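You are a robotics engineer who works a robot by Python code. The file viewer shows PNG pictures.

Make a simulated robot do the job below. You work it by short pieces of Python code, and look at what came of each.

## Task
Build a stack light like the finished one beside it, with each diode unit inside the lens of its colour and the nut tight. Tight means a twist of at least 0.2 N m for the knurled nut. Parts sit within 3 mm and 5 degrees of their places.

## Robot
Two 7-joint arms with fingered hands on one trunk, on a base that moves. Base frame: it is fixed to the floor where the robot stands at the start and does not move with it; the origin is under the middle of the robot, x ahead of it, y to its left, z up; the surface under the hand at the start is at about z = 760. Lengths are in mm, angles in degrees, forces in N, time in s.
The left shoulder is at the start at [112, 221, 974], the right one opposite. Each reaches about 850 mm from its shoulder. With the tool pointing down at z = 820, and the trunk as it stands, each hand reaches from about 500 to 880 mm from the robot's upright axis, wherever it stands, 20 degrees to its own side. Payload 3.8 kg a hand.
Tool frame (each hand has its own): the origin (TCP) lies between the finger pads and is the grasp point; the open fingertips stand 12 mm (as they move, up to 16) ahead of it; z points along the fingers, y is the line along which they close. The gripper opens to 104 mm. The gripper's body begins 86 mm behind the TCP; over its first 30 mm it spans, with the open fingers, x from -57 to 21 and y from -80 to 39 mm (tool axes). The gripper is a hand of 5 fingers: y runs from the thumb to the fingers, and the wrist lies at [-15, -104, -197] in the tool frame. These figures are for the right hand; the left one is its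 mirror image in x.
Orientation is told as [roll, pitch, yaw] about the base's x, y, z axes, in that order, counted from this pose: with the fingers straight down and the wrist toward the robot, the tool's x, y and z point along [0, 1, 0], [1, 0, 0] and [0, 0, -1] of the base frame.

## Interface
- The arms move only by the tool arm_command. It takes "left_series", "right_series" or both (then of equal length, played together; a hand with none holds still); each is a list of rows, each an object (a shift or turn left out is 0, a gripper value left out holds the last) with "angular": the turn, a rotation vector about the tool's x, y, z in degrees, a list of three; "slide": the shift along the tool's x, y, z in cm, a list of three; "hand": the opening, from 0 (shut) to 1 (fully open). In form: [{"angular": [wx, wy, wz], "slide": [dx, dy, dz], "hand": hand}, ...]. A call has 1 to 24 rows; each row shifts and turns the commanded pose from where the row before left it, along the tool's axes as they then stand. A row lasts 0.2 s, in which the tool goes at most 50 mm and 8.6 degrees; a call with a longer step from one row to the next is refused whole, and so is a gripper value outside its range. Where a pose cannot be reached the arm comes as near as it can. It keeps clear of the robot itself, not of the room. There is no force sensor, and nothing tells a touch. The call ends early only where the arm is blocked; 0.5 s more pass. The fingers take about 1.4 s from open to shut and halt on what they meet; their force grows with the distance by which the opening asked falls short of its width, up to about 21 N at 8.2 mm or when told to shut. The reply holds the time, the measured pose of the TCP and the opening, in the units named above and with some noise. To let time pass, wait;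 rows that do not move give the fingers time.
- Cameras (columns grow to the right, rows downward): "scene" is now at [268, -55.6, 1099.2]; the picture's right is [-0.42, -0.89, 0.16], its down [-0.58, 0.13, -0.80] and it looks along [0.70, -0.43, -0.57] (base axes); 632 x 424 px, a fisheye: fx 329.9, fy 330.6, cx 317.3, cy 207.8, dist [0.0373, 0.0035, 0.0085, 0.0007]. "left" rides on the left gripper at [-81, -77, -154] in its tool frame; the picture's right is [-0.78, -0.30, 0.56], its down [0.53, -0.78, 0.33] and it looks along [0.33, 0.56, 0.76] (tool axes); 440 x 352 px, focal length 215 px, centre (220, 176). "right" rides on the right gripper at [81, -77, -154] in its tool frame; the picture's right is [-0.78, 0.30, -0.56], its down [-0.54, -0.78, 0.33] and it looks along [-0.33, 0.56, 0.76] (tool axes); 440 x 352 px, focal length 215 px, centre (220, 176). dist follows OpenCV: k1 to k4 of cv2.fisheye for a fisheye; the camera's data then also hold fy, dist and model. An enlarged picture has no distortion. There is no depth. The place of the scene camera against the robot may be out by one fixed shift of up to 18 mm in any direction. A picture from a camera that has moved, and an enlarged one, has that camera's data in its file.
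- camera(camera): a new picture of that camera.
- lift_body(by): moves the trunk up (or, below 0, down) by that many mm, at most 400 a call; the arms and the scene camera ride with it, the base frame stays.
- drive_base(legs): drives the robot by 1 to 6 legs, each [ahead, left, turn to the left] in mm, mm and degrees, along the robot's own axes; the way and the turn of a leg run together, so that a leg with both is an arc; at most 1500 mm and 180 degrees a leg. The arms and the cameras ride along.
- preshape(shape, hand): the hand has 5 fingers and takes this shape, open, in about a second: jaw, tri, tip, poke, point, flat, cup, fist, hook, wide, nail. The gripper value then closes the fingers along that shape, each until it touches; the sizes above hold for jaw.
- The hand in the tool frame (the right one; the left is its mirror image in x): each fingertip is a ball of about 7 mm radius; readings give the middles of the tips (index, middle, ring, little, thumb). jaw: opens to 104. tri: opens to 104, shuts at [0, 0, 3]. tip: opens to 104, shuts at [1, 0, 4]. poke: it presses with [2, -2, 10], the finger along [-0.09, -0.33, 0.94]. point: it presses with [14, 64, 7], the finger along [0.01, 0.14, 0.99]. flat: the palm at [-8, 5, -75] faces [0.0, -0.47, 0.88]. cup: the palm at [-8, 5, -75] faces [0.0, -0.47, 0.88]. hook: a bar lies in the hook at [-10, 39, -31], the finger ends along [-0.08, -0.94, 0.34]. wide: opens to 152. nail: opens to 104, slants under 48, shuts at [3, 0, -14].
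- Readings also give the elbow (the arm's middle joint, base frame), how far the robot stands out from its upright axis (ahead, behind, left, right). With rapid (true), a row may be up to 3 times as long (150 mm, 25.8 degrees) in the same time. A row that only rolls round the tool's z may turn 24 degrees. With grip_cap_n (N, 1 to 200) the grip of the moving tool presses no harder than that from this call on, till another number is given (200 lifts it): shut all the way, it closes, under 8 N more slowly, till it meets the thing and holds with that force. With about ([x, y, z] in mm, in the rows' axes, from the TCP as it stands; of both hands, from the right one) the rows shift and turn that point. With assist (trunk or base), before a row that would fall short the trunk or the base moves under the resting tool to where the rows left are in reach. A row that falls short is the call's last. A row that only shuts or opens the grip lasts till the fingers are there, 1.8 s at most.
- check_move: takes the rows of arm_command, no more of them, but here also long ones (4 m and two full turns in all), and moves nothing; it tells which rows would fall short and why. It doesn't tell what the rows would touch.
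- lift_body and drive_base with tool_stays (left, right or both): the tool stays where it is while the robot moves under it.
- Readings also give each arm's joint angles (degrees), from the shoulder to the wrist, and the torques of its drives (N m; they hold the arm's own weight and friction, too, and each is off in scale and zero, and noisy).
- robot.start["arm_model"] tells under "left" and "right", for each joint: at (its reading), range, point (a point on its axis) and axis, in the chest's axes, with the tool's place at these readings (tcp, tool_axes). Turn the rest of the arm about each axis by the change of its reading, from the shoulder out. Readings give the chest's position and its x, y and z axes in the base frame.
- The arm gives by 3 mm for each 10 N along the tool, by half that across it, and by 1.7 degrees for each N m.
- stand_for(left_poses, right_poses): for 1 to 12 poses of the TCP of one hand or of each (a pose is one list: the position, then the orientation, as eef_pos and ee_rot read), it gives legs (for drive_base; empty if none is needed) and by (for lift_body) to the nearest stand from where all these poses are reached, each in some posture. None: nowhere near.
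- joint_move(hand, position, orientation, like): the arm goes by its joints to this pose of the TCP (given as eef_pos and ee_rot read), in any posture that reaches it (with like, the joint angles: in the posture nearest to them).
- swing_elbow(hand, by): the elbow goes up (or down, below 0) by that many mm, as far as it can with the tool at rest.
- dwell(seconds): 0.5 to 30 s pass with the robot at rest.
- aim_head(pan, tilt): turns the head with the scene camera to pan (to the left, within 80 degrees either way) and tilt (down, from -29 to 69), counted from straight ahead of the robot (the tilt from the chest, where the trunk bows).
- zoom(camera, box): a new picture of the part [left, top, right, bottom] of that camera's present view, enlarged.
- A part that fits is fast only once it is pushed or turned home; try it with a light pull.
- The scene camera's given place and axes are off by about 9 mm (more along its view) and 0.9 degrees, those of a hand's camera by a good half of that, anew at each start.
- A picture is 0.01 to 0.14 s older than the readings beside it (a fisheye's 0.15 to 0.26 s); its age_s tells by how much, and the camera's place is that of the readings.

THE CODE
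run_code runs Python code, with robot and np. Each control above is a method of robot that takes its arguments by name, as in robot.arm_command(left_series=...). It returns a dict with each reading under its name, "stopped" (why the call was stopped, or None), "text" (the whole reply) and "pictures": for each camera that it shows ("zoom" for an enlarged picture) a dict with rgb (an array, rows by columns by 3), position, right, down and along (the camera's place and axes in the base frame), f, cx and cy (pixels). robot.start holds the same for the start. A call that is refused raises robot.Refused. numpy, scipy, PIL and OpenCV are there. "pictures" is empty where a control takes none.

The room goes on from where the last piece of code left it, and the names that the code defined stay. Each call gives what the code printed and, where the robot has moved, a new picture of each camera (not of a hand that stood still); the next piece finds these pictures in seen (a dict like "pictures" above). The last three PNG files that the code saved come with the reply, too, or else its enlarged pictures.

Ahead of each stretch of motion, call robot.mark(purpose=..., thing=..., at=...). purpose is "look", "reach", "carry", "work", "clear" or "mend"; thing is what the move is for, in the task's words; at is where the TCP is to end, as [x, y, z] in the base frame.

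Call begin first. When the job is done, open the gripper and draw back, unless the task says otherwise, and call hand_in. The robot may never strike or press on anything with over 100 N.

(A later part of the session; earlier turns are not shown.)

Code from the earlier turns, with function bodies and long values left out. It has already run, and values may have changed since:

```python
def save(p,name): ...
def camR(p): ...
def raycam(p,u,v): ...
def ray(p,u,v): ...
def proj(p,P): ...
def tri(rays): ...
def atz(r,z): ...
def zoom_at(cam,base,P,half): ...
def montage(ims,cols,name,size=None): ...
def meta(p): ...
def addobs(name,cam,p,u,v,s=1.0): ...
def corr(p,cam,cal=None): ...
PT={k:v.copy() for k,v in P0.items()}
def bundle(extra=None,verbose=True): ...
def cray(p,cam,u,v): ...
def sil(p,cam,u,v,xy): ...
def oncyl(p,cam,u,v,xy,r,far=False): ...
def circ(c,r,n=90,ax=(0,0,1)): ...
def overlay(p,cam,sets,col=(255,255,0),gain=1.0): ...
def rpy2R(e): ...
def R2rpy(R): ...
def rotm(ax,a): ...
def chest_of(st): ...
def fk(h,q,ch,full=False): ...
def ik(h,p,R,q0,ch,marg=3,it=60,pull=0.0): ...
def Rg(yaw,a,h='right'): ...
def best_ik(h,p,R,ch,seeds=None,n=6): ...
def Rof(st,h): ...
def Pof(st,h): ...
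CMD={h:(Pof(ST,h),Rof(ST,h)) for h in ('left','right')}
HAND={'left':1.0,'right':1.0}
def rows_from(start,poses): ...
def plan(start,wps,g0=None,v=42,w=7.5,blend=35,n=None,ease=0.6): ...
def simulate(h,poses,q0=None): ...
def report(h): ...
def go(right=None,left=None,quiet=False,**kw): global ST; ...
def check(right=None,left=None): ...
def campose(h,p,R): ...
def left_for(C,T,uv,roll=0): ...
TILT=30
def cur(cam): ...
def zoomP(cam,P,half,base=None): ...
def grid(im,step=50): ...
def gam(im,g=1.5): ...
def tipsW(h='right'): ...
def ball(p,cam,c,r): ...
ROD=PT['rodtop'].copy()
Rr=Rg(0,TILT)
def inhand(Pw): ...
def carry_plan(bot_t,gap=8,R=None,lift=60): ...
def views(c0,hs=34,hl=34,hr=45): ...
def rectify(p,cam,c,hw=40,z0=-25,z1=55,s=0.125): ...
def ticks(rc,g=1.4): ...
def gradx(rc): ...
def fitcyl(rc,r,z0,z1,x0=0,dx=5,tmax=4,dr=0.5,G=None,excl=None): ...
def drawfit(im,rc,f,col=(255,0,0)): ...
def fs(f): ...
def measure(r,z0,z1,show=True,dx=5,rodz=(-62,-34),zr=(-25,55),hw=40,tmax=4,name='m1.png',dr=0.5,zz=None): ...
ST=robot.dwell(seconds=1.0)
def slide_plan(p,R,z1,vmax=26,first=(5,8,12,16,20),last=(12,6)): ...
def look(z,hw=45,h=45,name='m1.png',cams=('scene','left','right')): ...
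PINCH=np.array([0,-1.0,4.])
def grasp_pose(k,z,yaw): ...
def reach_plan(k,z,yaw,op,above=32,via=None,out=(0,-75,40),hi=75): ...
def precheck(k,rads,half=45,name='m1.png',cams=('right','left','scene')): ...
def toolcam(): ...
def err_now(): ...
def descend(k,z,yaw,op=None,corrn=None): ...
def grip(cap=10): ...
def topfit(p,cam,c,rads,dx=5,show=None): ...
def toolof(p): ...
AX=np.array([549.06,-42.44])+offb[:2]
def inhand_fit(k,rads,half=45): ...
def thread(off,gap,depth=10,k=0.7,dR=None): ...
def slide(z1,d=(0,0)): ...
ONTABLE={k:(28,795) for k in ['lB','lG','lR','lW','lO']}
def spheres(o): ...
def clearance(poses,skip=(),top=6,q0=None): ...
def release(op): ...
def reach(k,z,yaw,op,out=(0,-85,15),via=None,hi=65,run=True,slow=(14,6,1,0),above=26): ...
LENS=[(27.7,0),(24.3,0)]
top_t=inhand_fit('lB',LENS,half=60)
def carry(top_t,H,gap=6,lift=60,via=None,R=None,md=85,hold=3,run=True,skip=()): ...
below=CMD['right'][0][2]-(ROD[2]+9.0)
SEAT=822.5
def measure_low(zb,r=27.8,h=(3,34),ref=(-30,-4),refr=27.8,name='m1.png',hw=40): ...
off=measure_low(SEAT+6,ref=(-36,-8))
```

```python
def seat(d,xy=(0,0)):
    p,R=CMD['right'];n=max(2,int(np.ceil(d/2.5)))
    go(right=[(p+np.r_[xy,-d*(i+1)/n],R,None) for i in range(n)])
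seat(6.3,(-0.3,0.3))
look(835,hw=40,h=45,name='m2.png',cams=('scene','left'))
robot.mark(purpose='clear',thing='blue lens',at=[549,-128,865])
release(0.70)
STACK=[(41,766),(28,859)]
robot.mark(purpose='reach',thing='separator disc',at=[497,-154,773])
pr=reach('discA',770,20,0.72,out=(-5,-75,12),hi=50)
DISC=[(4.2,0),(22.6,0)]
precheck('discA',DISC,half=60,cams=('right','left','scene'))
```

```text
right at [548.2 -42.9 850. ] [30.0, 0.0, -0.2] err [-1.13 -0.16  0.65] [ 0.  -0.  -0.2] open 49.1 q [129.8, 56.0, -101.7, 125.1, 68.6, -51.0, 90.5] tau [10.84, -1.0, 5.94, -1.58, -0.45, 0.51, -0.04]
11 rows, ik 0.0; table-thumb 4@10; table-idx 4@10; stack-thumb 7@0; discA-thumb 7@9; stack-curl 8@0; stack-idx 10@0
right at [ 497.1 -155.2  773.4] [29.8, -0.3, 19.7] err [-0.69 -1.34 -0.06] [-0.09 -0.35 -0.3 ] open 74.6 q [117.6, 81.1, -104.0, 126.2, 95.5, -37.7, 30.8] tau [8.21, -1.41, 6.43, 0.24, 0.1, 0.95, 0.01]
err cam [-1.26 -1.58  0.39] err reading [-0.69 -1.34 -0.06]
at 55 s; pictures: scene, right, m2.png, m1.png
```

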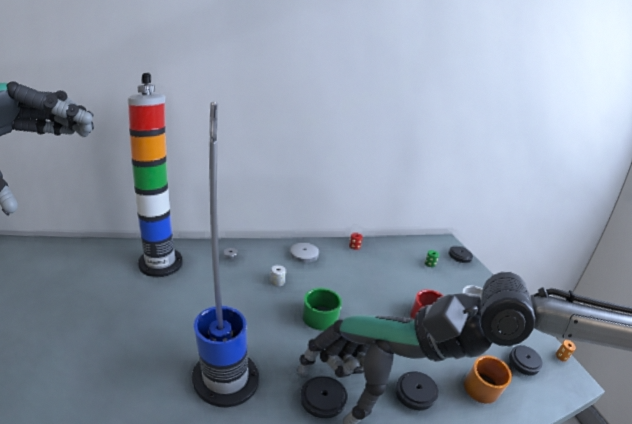

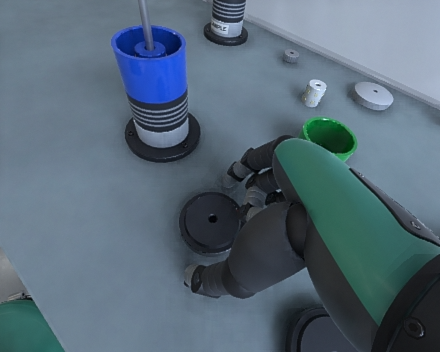

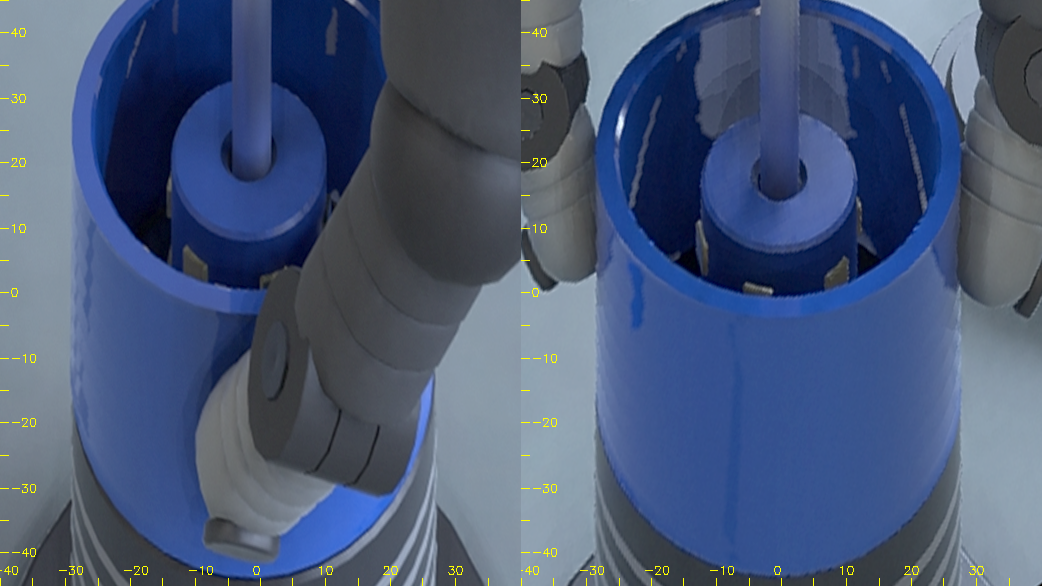

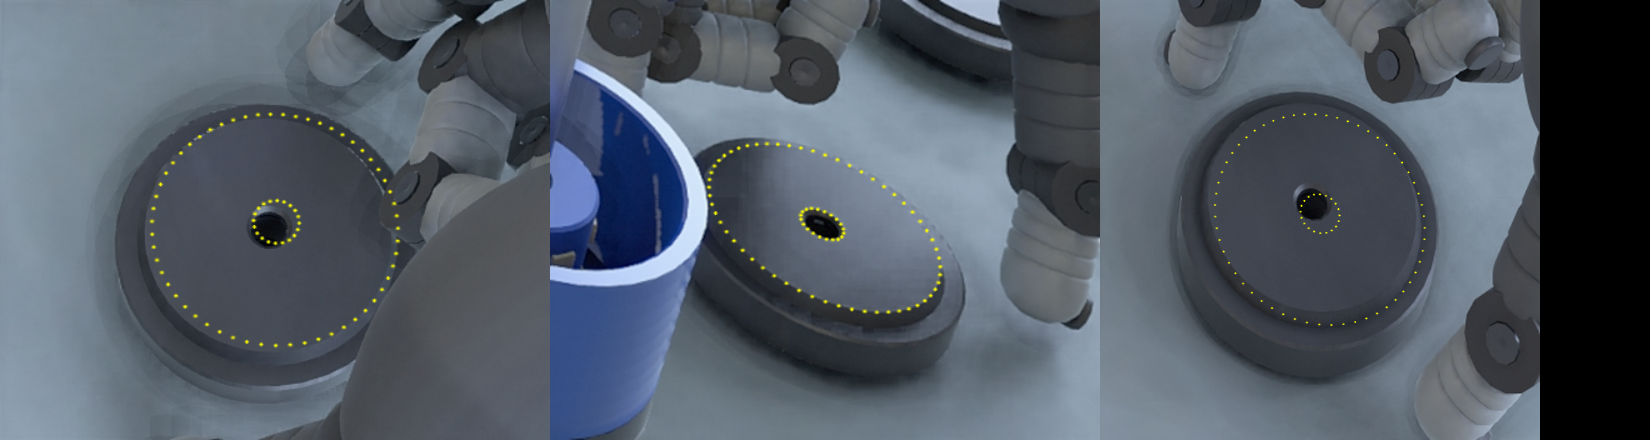

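```python
def center_grip(k,rads,cap=10,half=60,pre=None,thr=1.2,dz=0):
    t=inhand_fit(k,rads,half=half);p,R=CMD['right'];w=R@(t-PINCH);print('centre error',w[:2])
    if np.linalg.norm(w[:2])>thr or dz:
        q=p+np.r_[0.85*w[:2],dz]
        go(right=[(q,R,pre if pre is not None else HAND['right']-0.07),(q,R,0.0)],grip_cap_n=cap);print(ST['right_fingertips'])
    else: grip(cap)
    t=inhand_fit(k,rads,half=half);print('in hand',Rr@t);return t
top_t=center_grip('discA',DISC)
del ONTABLE['discA']
robot.mark(purpose='carry',thing='separator disc',at=[549,-42,871])
pr=carry(top_t,15.8,gap=6,md=95)
off,tl,out=measure(27.8,10,18,zr=(-15,35),tmax=0)
```

```text
moved [-1.88  0.4   0.  ]
centre error [-0.64  1.97]
right at [ 498.3 -154.6  772.8] [29.8, -0.3, 19.7] err [ 1.05 -2.42 -0.66] [-0.09 -0.35 -0.3 ] open 50.3 q [117.5, 80.9, -104.0, 126.3, 95.2, -37.6, 31.2] tau [8.78, -0.81, 6.56, 0.44, 0.14, 0.86, 0.0]
[[-0.1, 32.1, 3.8], [-8.9, -4.3, -51.4], [-24.2, -6.0, -59.0], [-35.5, -8.2, -64.9], [0.9, -33.1, 2.6]]
moved [-0.2 -0.8  0. ]
in hand [-0.06  2.24  0.37]
15 rows, ik 0.0; rod-thumb 10@11; rod-idx 11@11; table-thumb 12@0; table-idx 12@0; table-curl 31@0; rod-curl 43@11
part-rod 6.0
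right at [ 545.8  -40.1 1100.9] [30.0, 0.1, 0.1] err [-2.16  1.94 -2.02] [-0.   0.1  0.1] open 49.9 q [146.7, 44.5, -83.2, 100.2, 100.6, -74.5, 72.9] tau [12.31, -1.16, 5.94, -3.18, -0.37, 0.83, 0.01]
scene rod x -2.02 t 0.0 R 2.90 | part x -3.12 t 0.0 R 28.02
left rod x -0.40 t 0.0 R 3.00 | part x 1.26 t 0.0 R 28.12
offset at mid height [-1.73  1.12] lean of top (deg) toward x,y [-0. -0.]
at 60 s; pictures: scene, right, m0.png, m1.png
```

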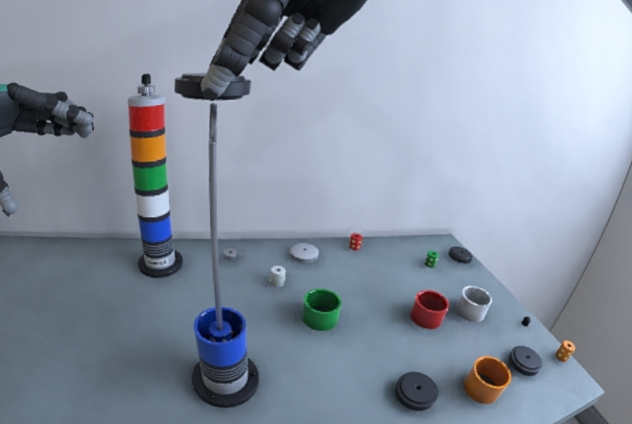

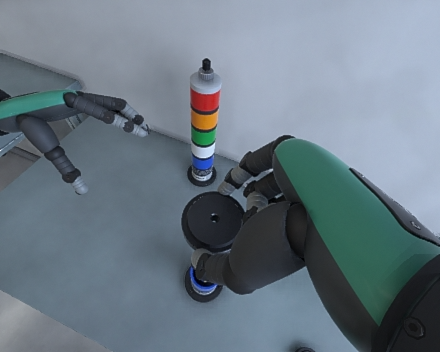

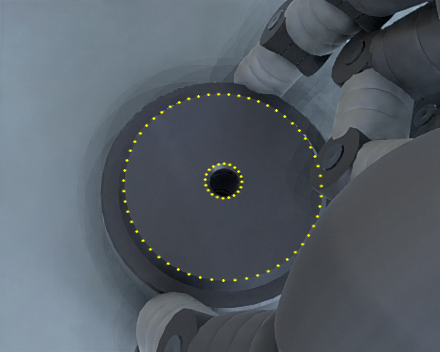

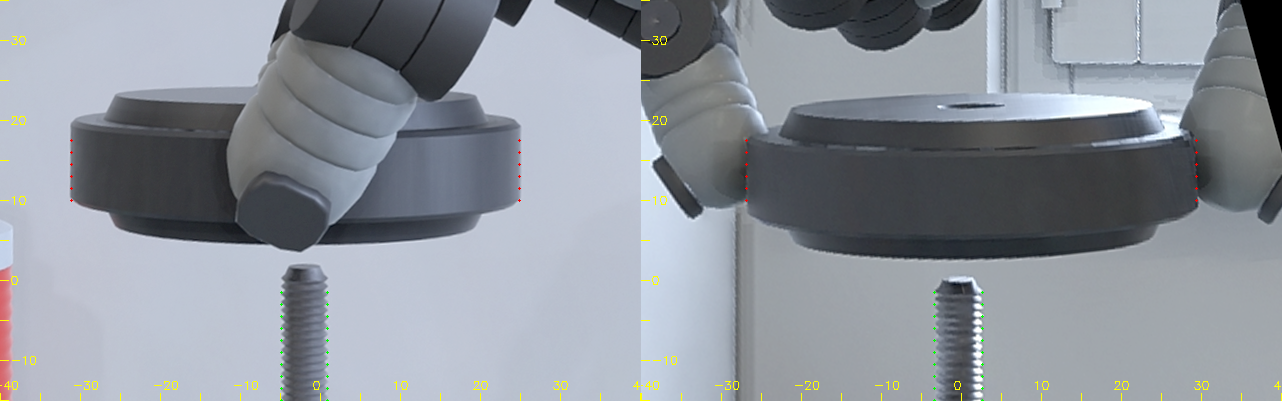

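```python
below=CMD['right'][0][2]-(ROD[2]+6.0)
thread(off,5.5,depth=5,k=0.75)
off,tl,out=measure(27.8,-1,7,zr=(-20,25),tmax=0)
```

```text
right at [ 547.4  -43.8 1092.3] [30.0, 0.1, 0.1] err [-1.86 -0.93 -0.12] [-0.   0.1  0.1] open 49.5 q [148.6, 45.5, -85.8, 101.1, 101.5, -72.8, 72.7] tau [11.91, -1.15, 6.23, -3.68, -0.4, 0.71, -0.01]
scene rod x -1.54 t 0.0 R 2.90 | part x -0.84 t 0.0 R 27.83
left rod x 0.14 t 0.0 R 3.00 | part x -0.30 t 0.0 R 28.07
offset at mid height [ 0.49 -0.7 ] lean of top (deg) toward x,y [-0. -0.]
at 61 s; pictures: scene, right, m1.png
```

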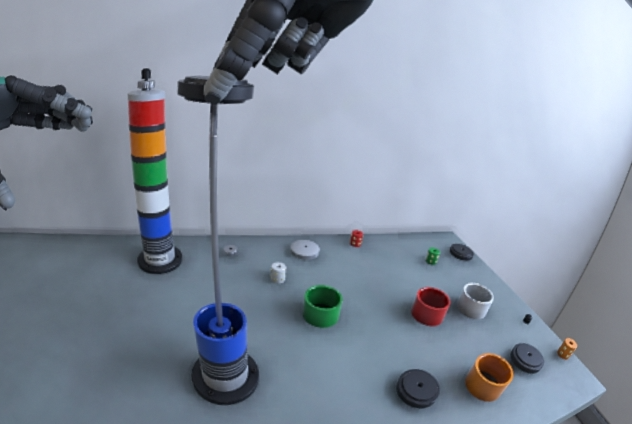

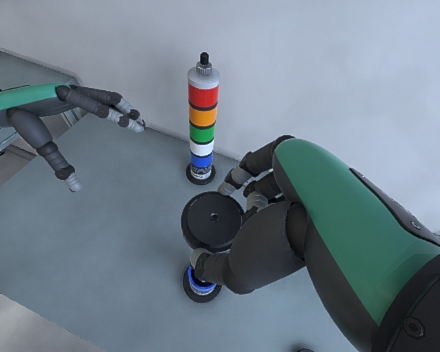

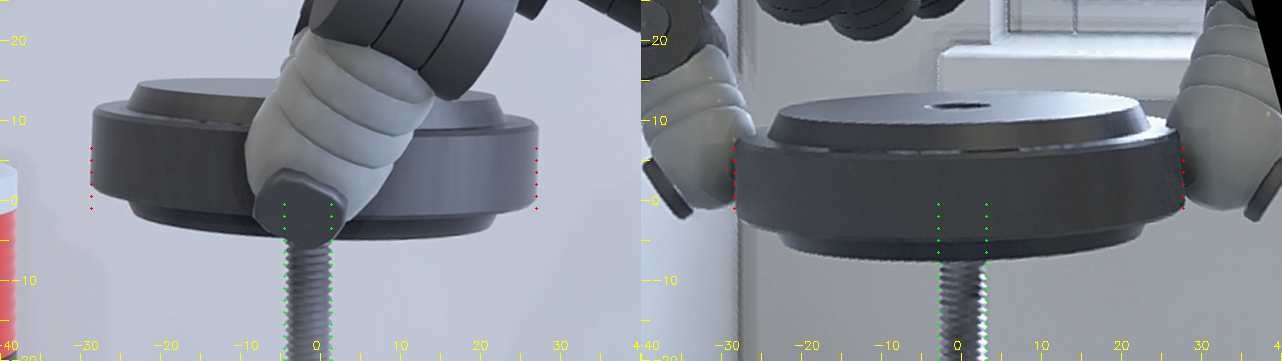

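```python
slide(855.9+15.2,(-0.4,0.8))
look(862,hw=40,h=40)
```

```text
right at [548.1 -43.7 870.9] [30.0, 0.1, 0.0] err [-0.76 -1.63 -0.2 ] [ 0.   0.1 -0. ] open 49.1 q [131.7, 55.9, -100.2, 124.4, 72.8, -52.5, 88.3] tau [11.47, -0.74, 6.93, -1.79, -0.51, 0.62, -0.01]
at 64 s; pictures: scene, right, m1.png
```

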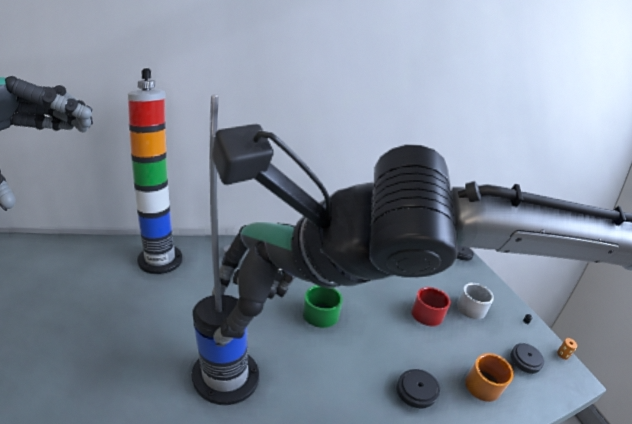

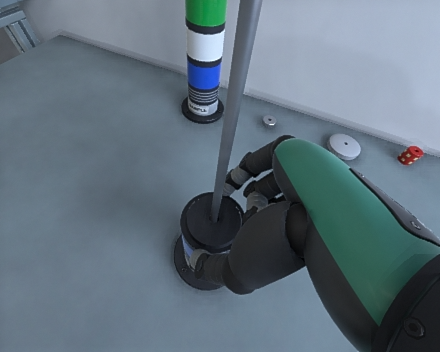

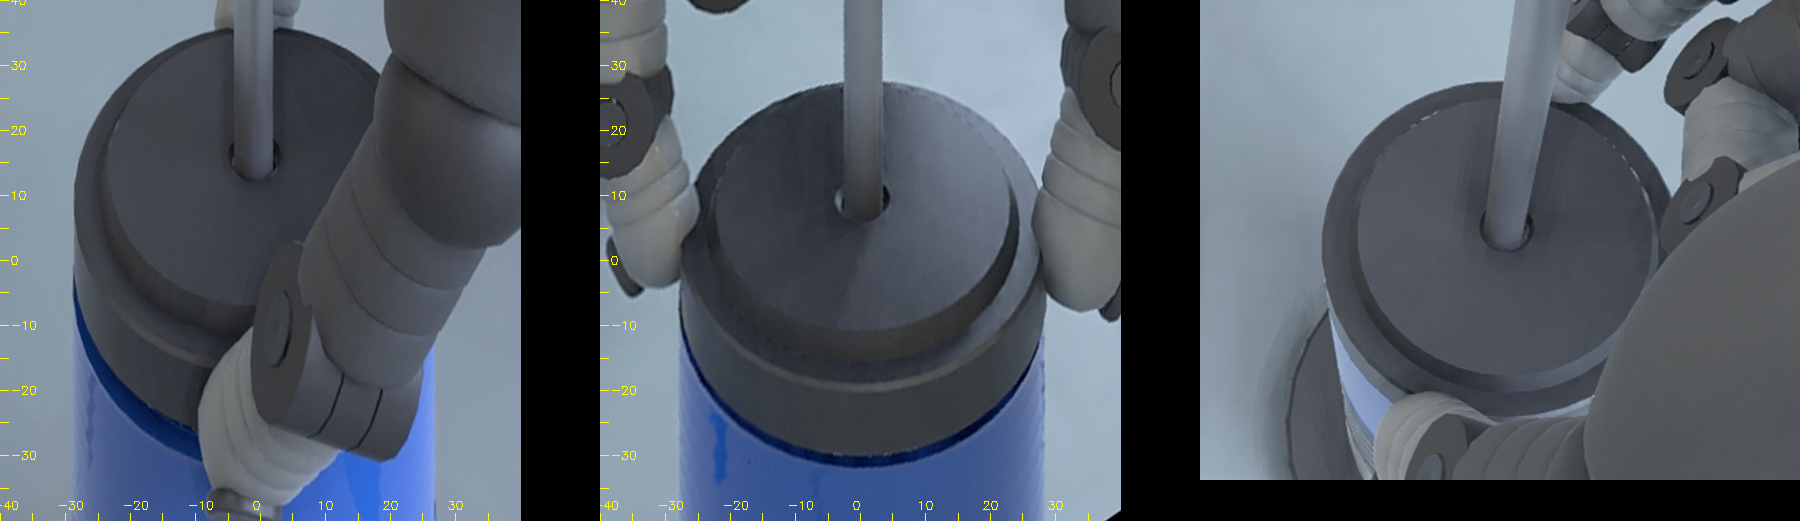

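```python
def seat_release(d,op,thing):
    p,R=CMD['right'];q=p-[0,0,d]
    go(right=[(q,R,None),(q,R,None)],quiet=True) if d>0 else None
    robot.mark(purpose='clear',thing=thing,at=[float(x) for x in np.round(q+[0,-85,15])])
    release(op)
seat_release(1.8,0.70,'separator disc')
STACK=[(41,766),(28,871)]
DIODE=[(4.3,0),(11.8,-0.4)]
robot.mark(purpose='reach',thing='white diode unit',at=[732,-147,780])
pr=reach('dW',777,-10,0.38,out=(5,-85,8),hi=70)
precheck('dW',DIODE,cams=('right','left'))
look(862,hw=40,h=40,name='m2.png',cams=('scene','left'))
```

```text
13 rows, ik 0.0; dW-thumb 5@10; stack-thumb 6@0; dW-idx 8@10; stack-idx 11@0; table-thumb 11@12; table-idx 11@12
right at [ 732.4 -148.5  779.9] [29.9, -0.1, -10.0] err [-0.43 -1.46 -0.56] [-0.12 -0.08 -0.  ] open 40.2 q [117.2, 46.8, -103.5, 85.2, 77.8, -37.0, 67.2] tau [15.95, -0.96, 7.49, -1.06, -0.25, 0.85, 0.05]
err cam [-1.31 -1.28  0.05] err reading [-0.43 -1.46 -0.56]
at 69 s; pictures: scene, right, m1.png, m2.png
```

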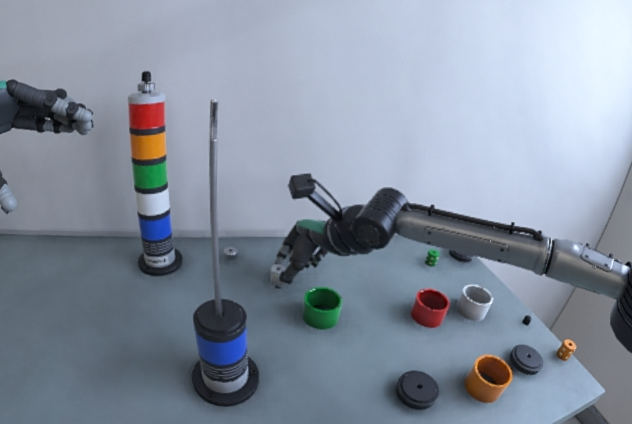

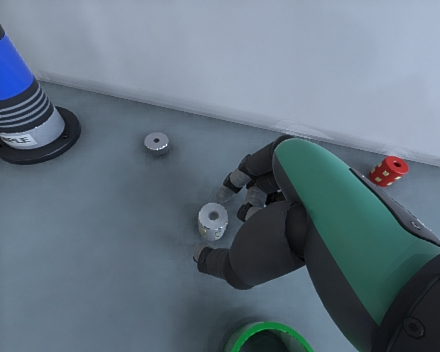

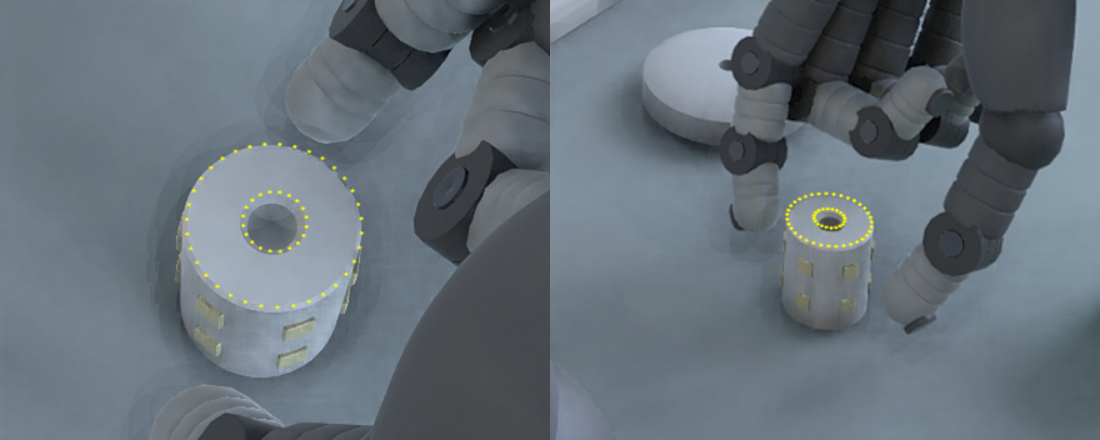

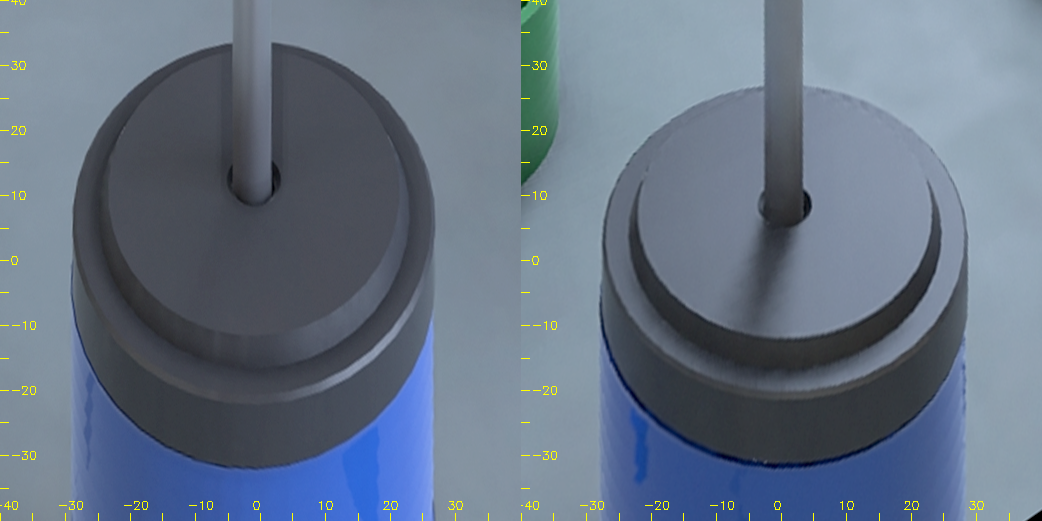

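```python
top_t=center_grip('dW',DIODE,cap=8,half=45)
del ONTABLE['dW']
robot.mark(purpose='carry',thing='white diode unit',at=[549,-42,892])
AX=np.array([548.3,-39.9])
pr=carry(top_t,27.8,gap=6,md=85)
off,tl,out=measure(11.9,8,31,hw=25,zr=(-10,40),zz={'left':(7,15)},tmax=0)
```

```text
moved [-0.56  0.22  0.  ]
centre error [0.77 1.49]
right at [ 731.5 -148.2  779.8] [29.9, -0.1, -10.0] err [-1.98 -2.42 -0.66] [-0.12 -0.08 -0.  ] open 22.3 q [117.2, 46.5, -103.5, 84.9, 77.9, -37.0, 67.2] tau [15.61, -0.94, 7.58, -1.2, -0.1, 0.87, -0.03]
[[-0.1, 16.3, 4.0], [-7.9, -4.3, -49.4], [-25.1, -7.3, -57.8], [-35.5, -8.4, -64.1], [-0.2, -18.8, 1.9]]
moved [-0.8  -1.22  0.  ]
in hand [-0.82  2.15  4.53]
16 rows, ik 0.0; rod-thumb 18@12; rod-idx 19@12; table-thumb 19@0; table-idx 19@0; cap-curl 36@0; table-curl 37@0
part-rod 6.0
right at [ 549.4  -40.1 1111.9] [30.2, 0.0, -0.2] err [0.28 1.95 1.14] [ 0.2 -0.  -0.2] open 22.0 q [151.3, 43.7, -87.1, 98.0, 103.6, -73.2, 71.8] tau [11.34, -1.72, 5.81, -3.66, -0.37, 0.78, 0.03]
scene rod x -1.42 t 0.0 R 2.90 | part x -2.46 t 0.0 R 11.91
left rod x 0.20 t 0.0 R 3.00 | part x -0.24 t 0.0 R 12.16
offset at mid height [0.38 1.04] lean of top (deg) toward x,y [-0. -0.]
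at 74 s; pictures: scene, right, m0.png, m1.png
```

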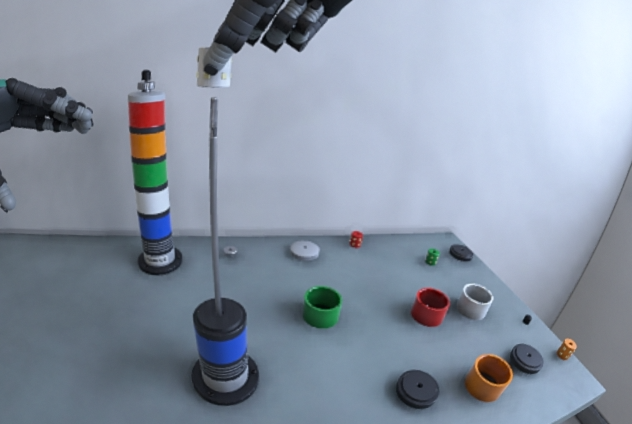

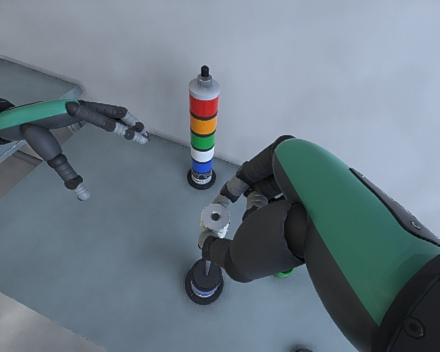

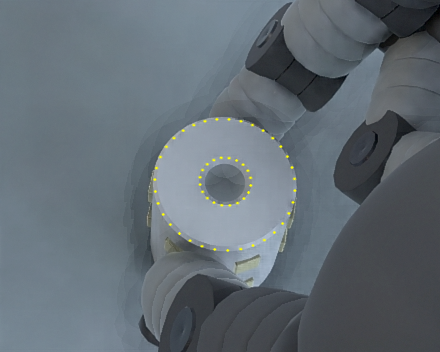

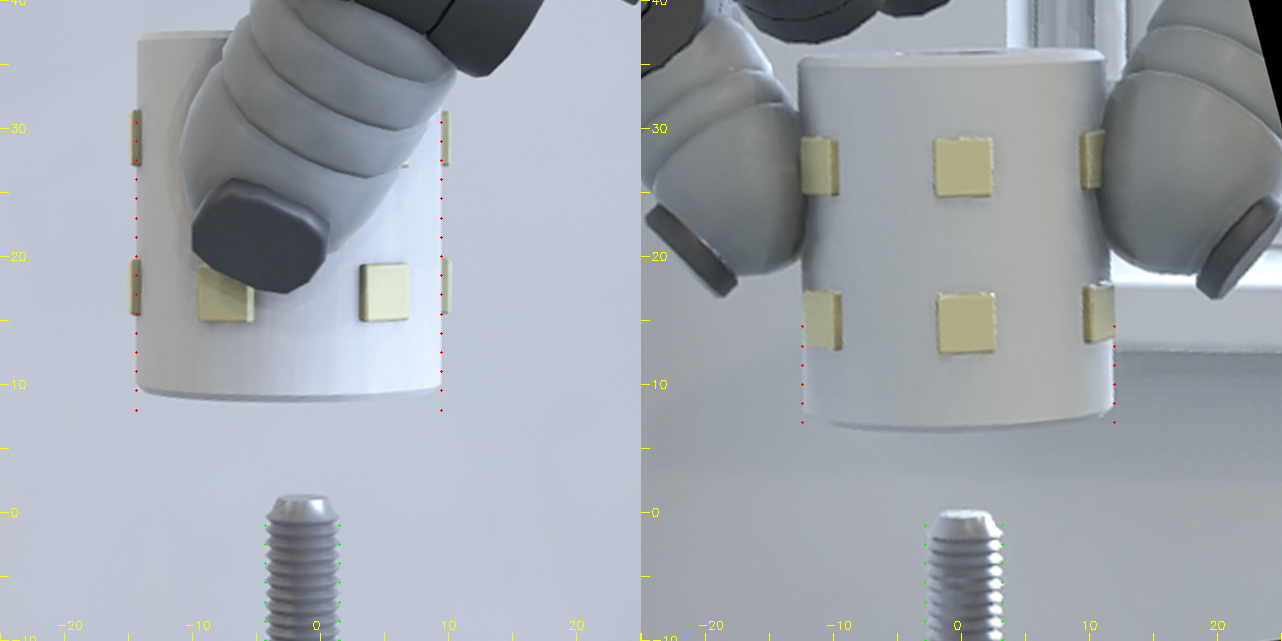

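```python
below=CMD['right'][0][2]-(ROD[2]+7.3)
thread(off,7.7,depth=8,k=0.5)
off,tl,out=measure(11.9,-6,15,hw=25,zr=(-20,25),zz={'left':(-7,0)},tmax=0)
```

```text
right at [ 548.5  -42.4 1097.7] [30.2, 0.0, -0.2] err [-0.43  0.17  1.64] [ 0.2 -0.  -0.2] open 22.2 q [150.1, 45.1, -87.4, 100.6, 102.3, -71.9, 72.8] tau [11.47, -2.4, 5.88, -3.56, -0.39, 0.84, 0.02]
scene rod x -1.24 t 0.0 R 2.90 | part x -0.96 t 0.0 R 11.91
left rod x 0.14 t 0.0 R 3.05 | part x 0.42 t 0.0 R 11.91
offset at mid height [-0.26 -0.28] lean of top (deg) toward x,y [-0. -0.]
at 76 s; pictures: scene, right, m1.png
```

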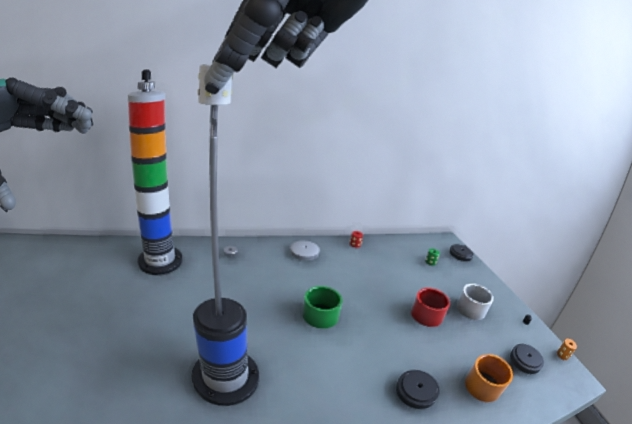

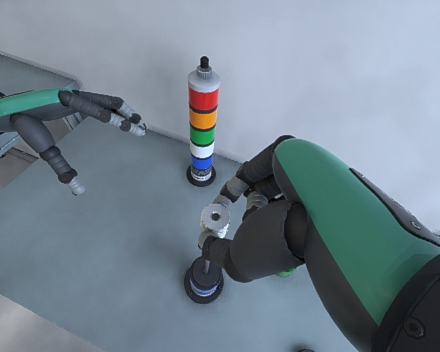

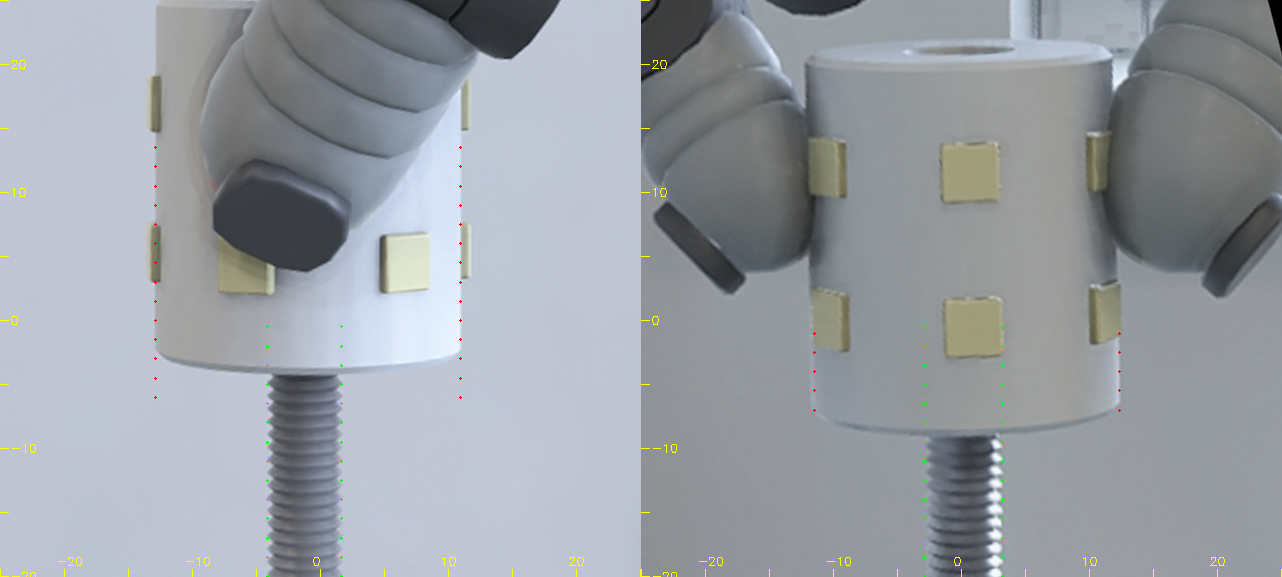

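```python
slide(870.5+21.8-0.5,(0.2,0.2))
look(885,hw=35,h=35,cams=('scene','left'))
```

```text
right at [548.9 -42.3 892.8] [30.2, -0.2, -0.1] err [-0.23  0.07  1.  ] [ 0.2 -0.2 -0.1] open 22.8 q [133.8, 55.4, -99.7, 123.3, 75.8, -53.3, 87.3] tau [10.12, -2.22, 5.48, -2.18, -0.36, 0.23, -0.08]
at 79 s; pictures: scene, right, m1.png
```

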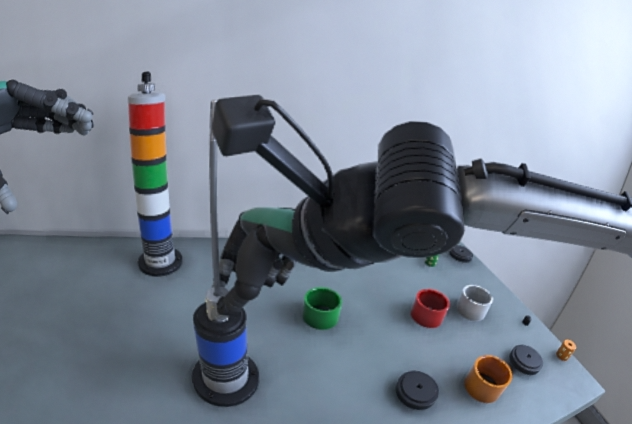

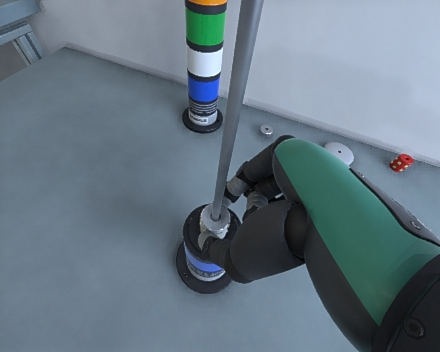

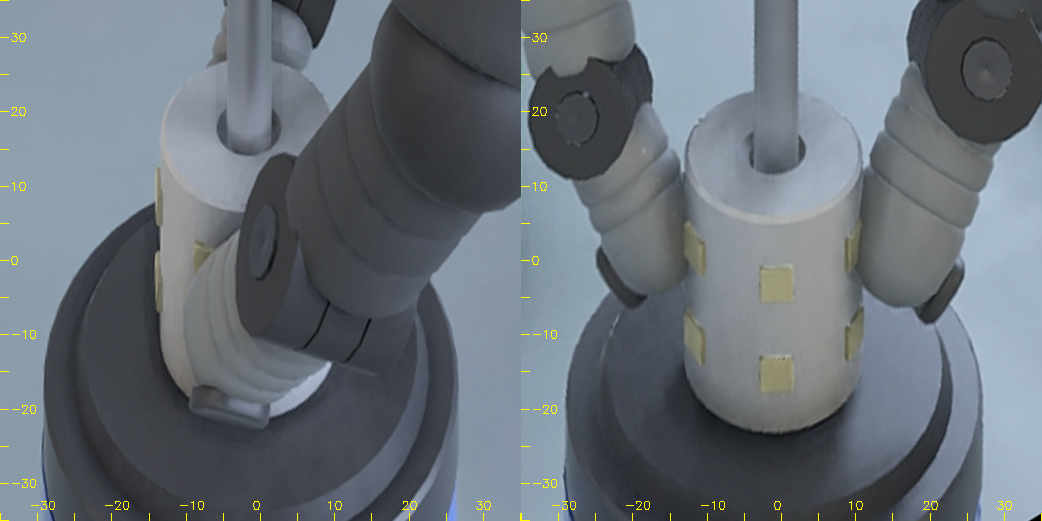

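```python
seat_release(0,0.40,'white diode unit')
STACK=[(41,766),(28,871),(13,899)]
BIAS=np.array([0.5,1.0,0])
def grasp_pose(k,z,yaw):
    R=Rg(yaw,TILT);return np.r_[PT[k][:2],z]-R@PINCH+BIAS,R
robot.mark(purpose='reach',thing='white lens',at=[588,-461,786])
pr=reach('lW',783,-25,0.72,out=(0,-85,5),hi=70)
precheck('lW',LENS,half=60,cams=('right','left'))
```

```text
17 rows, ik 0.0; lW-curl 5@16; stack-thumb 6@0; lW-thumb 7@14; stack-idx 10@0; lW-idx 10@14; rod-thumb 16@0
right at [ 588.  -461.9  786. ] [30.2, 0.0, -25.2] err [-1.06 -1.28 -0.46] [ 0.18 -0.08 -0.2 ] open 71.8 q [116.8, 95.2, -98.4, 99.7, 93.4, -40.8, 37.9] tau [7.33, -1.61, 7.68, 0.58, 0.01, 0.93, 0.06]
err cam [-0.59 -0.33 -0.33] err reading [-1.06 -1.28 -0.46]
at 84 s; pictures: scene, right, m1.png
```

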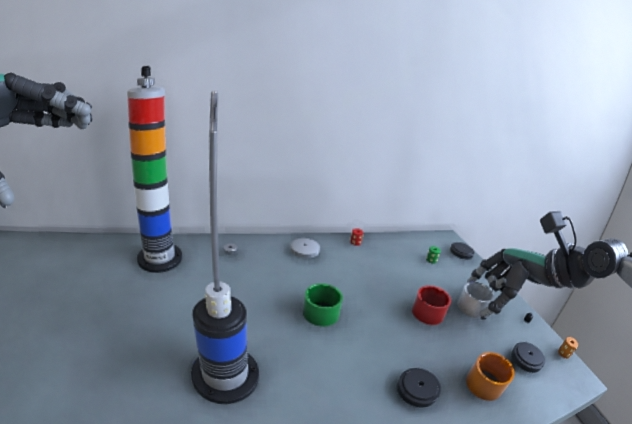

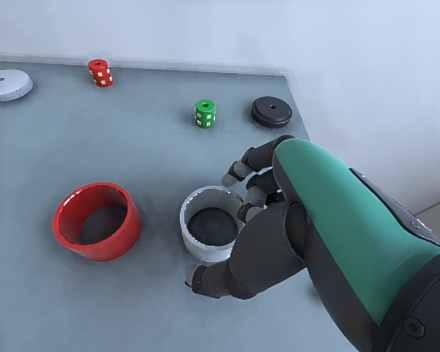

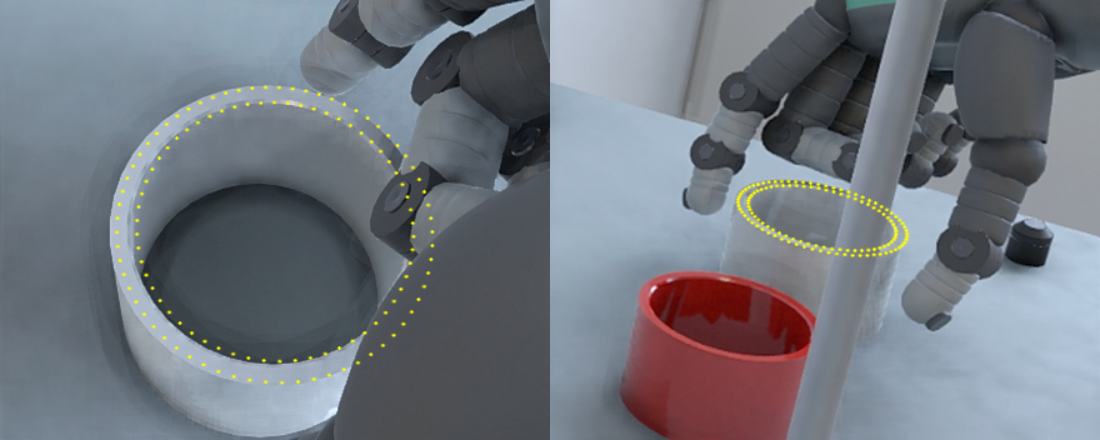

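```python
def grip_fit(k,rads,cap,half):
    grip(cap);t=inhand_fit(k,rads,half=half);print('in hand',Rr@t);del ONTABLE[k];return t
top_t=grip_fit('lW',LENS,10,60)
SEAT=870.5-3.2
robot.mark(purpose='carry',thing='white lens',at=[549,-42,895])
pr=carry(top_t,36.3,gap=8,md=100,hold=1)
off,tl,out=measure(27.8,11,42,name='m2.png')
def measure_low(zb,r=27.8,h=(2,30),ref=(-34,-8),refr=27.8,name='m1.png',hw=40):
    ims=[];E=[];dd=[]
    for c in ('scene','left'):
        b=cur(c);P=np.r_[ROD[:2],zb];D=np.linalg.norm(P-b['position'])
        p=zoomP(c,P+[0,0,5],max(30,1.1*hw*b['f']/D*(1.0 if c=='scene' else 1.4)),b)
        rc=rectify(p,c,P,hw=hw,z0=-40,z1=45,s=hw/280)
        fr=fitcyl(rc,refr,*ref,dx=4,tmax=0)
        G=gradx(rc)
        if c=='scene': G[:,rc['xs']>0]=np.percentile(G,90)
        fp=fitcyl(rc,r,*((2,14) if c=='left' else h),x0=fr['x'],dx=2.5,tmax=0,G=G,dr=0.3 if c=='left' else 0)
        im=ticks(rc);drawfit(im,rc,fp);drawfit(im,rc,fr,(0,255,0));ims.append(im);print(c,'ref',fs(fr),'| part',fs(fp))
        E.append(rc['e'][:2]);dd.append(fp['x']-fr['x'])
    montage(ims,2,name);o=np.linalg.solve(E,dd);print('offset',o);return o
if np.linalg.norm(off)<4 and np.linalg.norm(tl)<2.5:
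    below=CMD['right'][0][2]-(ROD[2]+8.5)
    slide(SEAT+6+below,-0.5*off)
    off=measure_low(SEAT+6)
```

```text
right at [ 588.  -461.8  786.4] [30.2, 0.0, -25.2] err [-1.06 -1.18 -0.06] [ 0.18 -0.08 -0.2 ] open 49.6 q [116.8, 95.3, -98.3, 99.8, 93.4, -40.9, 37.9] tau [7.61, -0.73, 7.46, 0.11, 0.05, 0.91, 0.02]
[[0.0, 30.7, 3.1], [-7.6, -4.9, -50.6], [-24.8, -6.8, -59.5], [-35.0, -7.3, -65.8], [0.3, -33.5, 3.6]]
moved [-0.56  1.06  0.  ]
in hand [-1.5   2.04  7.83]
17 rows, ik 0.0; table-thumb 25@0; rod-thumb 25@16; table-idx 25@0; rod-idx 26@16; table-curl 43@0; tip-curl 52@0
part-rod 8.0
right at [ 550.   -43.6 1119.6] [29.8, 0.1, 0.0] err [ 0.2  -1.66  1.64] [-0.2  0.1  0. ] open 48.3 q [144.6, 41.8, -76.8, 95.4, 99.1, -79.8, 71.4] tau [11.66, -1.28, 5.92, -3.1, -0.29, 0.92, -0.04]
scene rod x -0.58 t 0.0 R 2.90 | part x -0.84 t 0.0 R 27.48
left rod x -1.24 t 0.0 R 3.00 | part x -2.94 t 0.4 R 27.67
offset at mid height [1.69 0.25] lean of top (deg) toward x,y [-0.4  0. ]
right at [548.6 -42.4 902.2] [29.9, 0.1, 0.0] err [-0.35 -0.34  0.93] [-0.1  0.1  0. ] open 48.4 q [127.8, 55.4, -89.9, 122.6, 76.7, -59.1, 84.8] tau [11.63, -1.6, 6.73, -1.57, -0.52, 0.62, 0.08]
scene ref x -1.12 t 0.0 R 27.88 | part x -1.34 t 0.0 R 27.98
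left ref x -1.66 t 0.0 R 28.07 | part x -1.88 t 0.0 R 27.97
offset [0.21 0.22]
at 93 s; pictures: scene, right, m0.png, m2.png, m1.png
```

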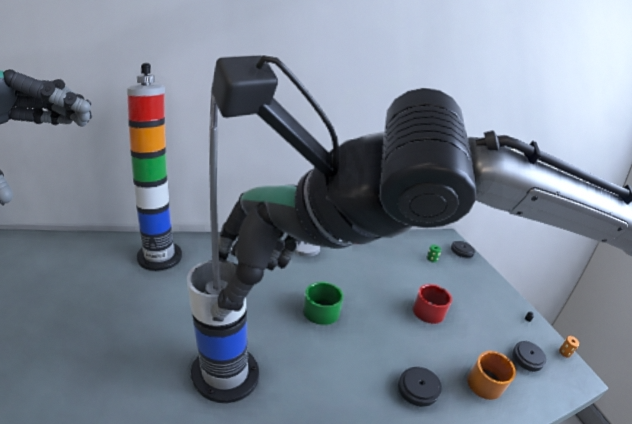

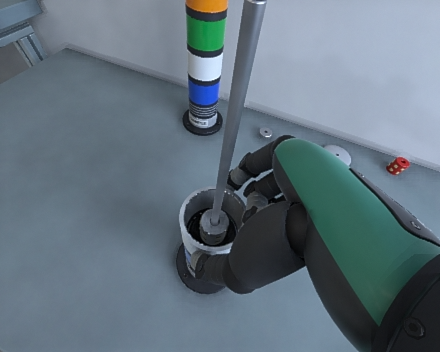

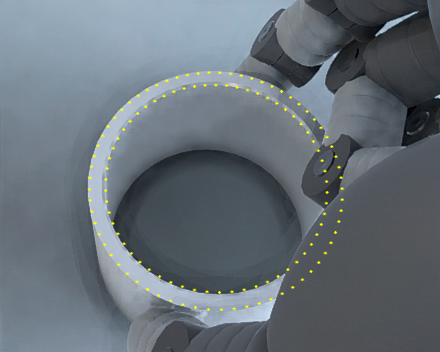

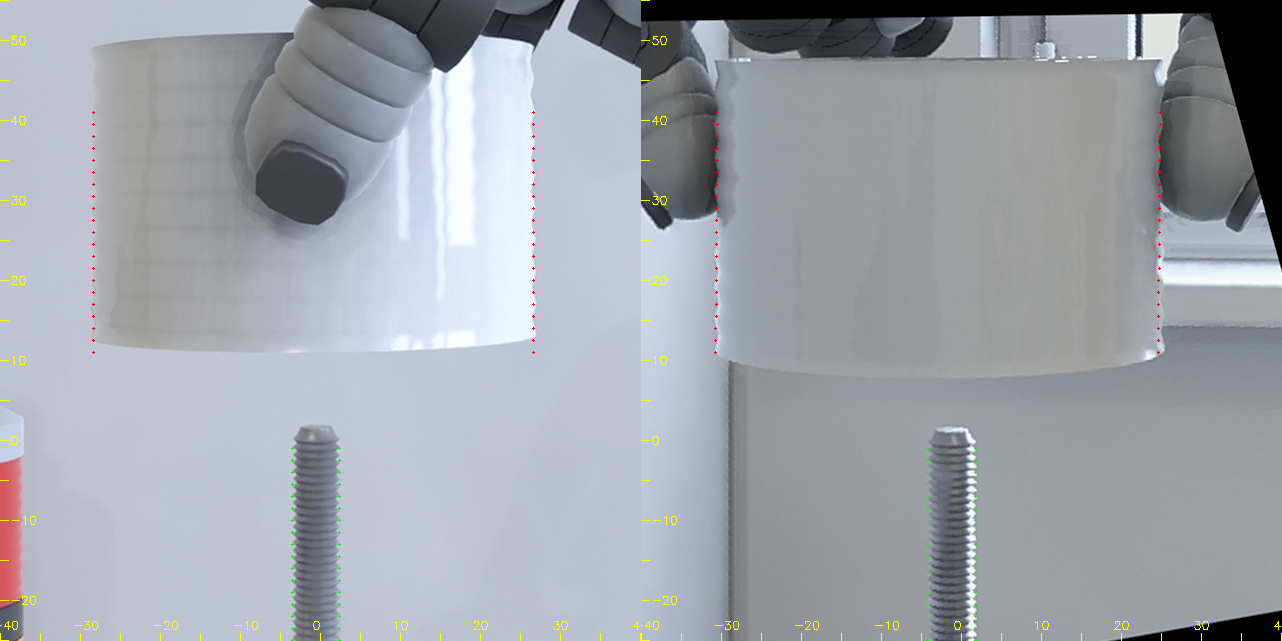

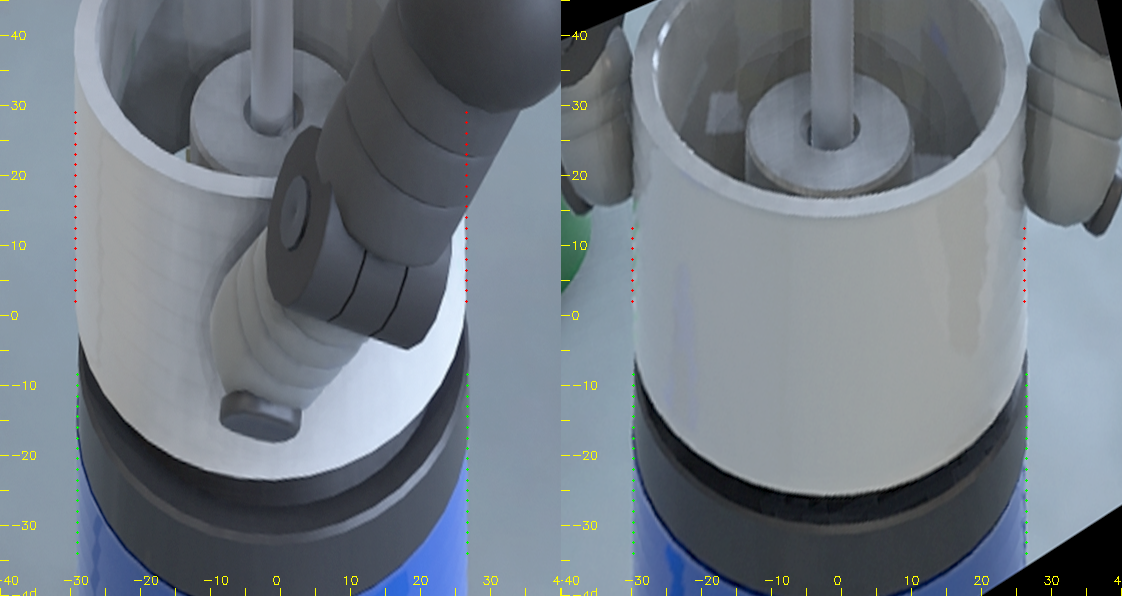

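```python
seat(6.3)
seat_release(0,0.70,'white lens')
STACK=[(41,766),(28,904)]
robot.mark(purpose='reach',thing='separator disc',at=[473,-271,773])
pr=reach('discB',770,20,0.72,out=(-5,-85,5),hi=55)
precheck('discB',DISC,half=60,cams=('right','left'))
look(885,hw=40,h=45,name='m2.png',cams=('scene','left'))
```

```text
right at [547.9 -43.3 895.7] [29.9, 0.0, 0.0] err [-1.05 -1.24  0.73] [-0.1  0.   0. ] open 48.9 q [127.2, 55.6, -90.1, 123.1, 75.8, -58.7, 85.1] tau [10.94, -1.6, 6.23, -2.0, -0.34, 0.56, -0.07]
12 rows, ik 0.0; table-thumb 4@11; table-idx 4@11; discB-thumb 7@10; stack-thumb 7@0; stack-curl 9@0; stack-idx 10@0
right at [ 472.  -271.8  772.7] [30.0, 0.0, 20.1] err [-1.9  -0.7  -0.76] [0.  0.  0.1] open 73.9 q [110.2, 98.6, -93.7, 121.8, 117.2, -47.4, 0.6] tau [5.51, -0.14, 6.57, 0.07, 0.31, 0.73, 0.06]
err cam [-1.89 -1.13 -0.75] err reading [-1.9  -0.7  -0.76]
at 99 s; pictures: scene, right, m1.png, m2.png
```

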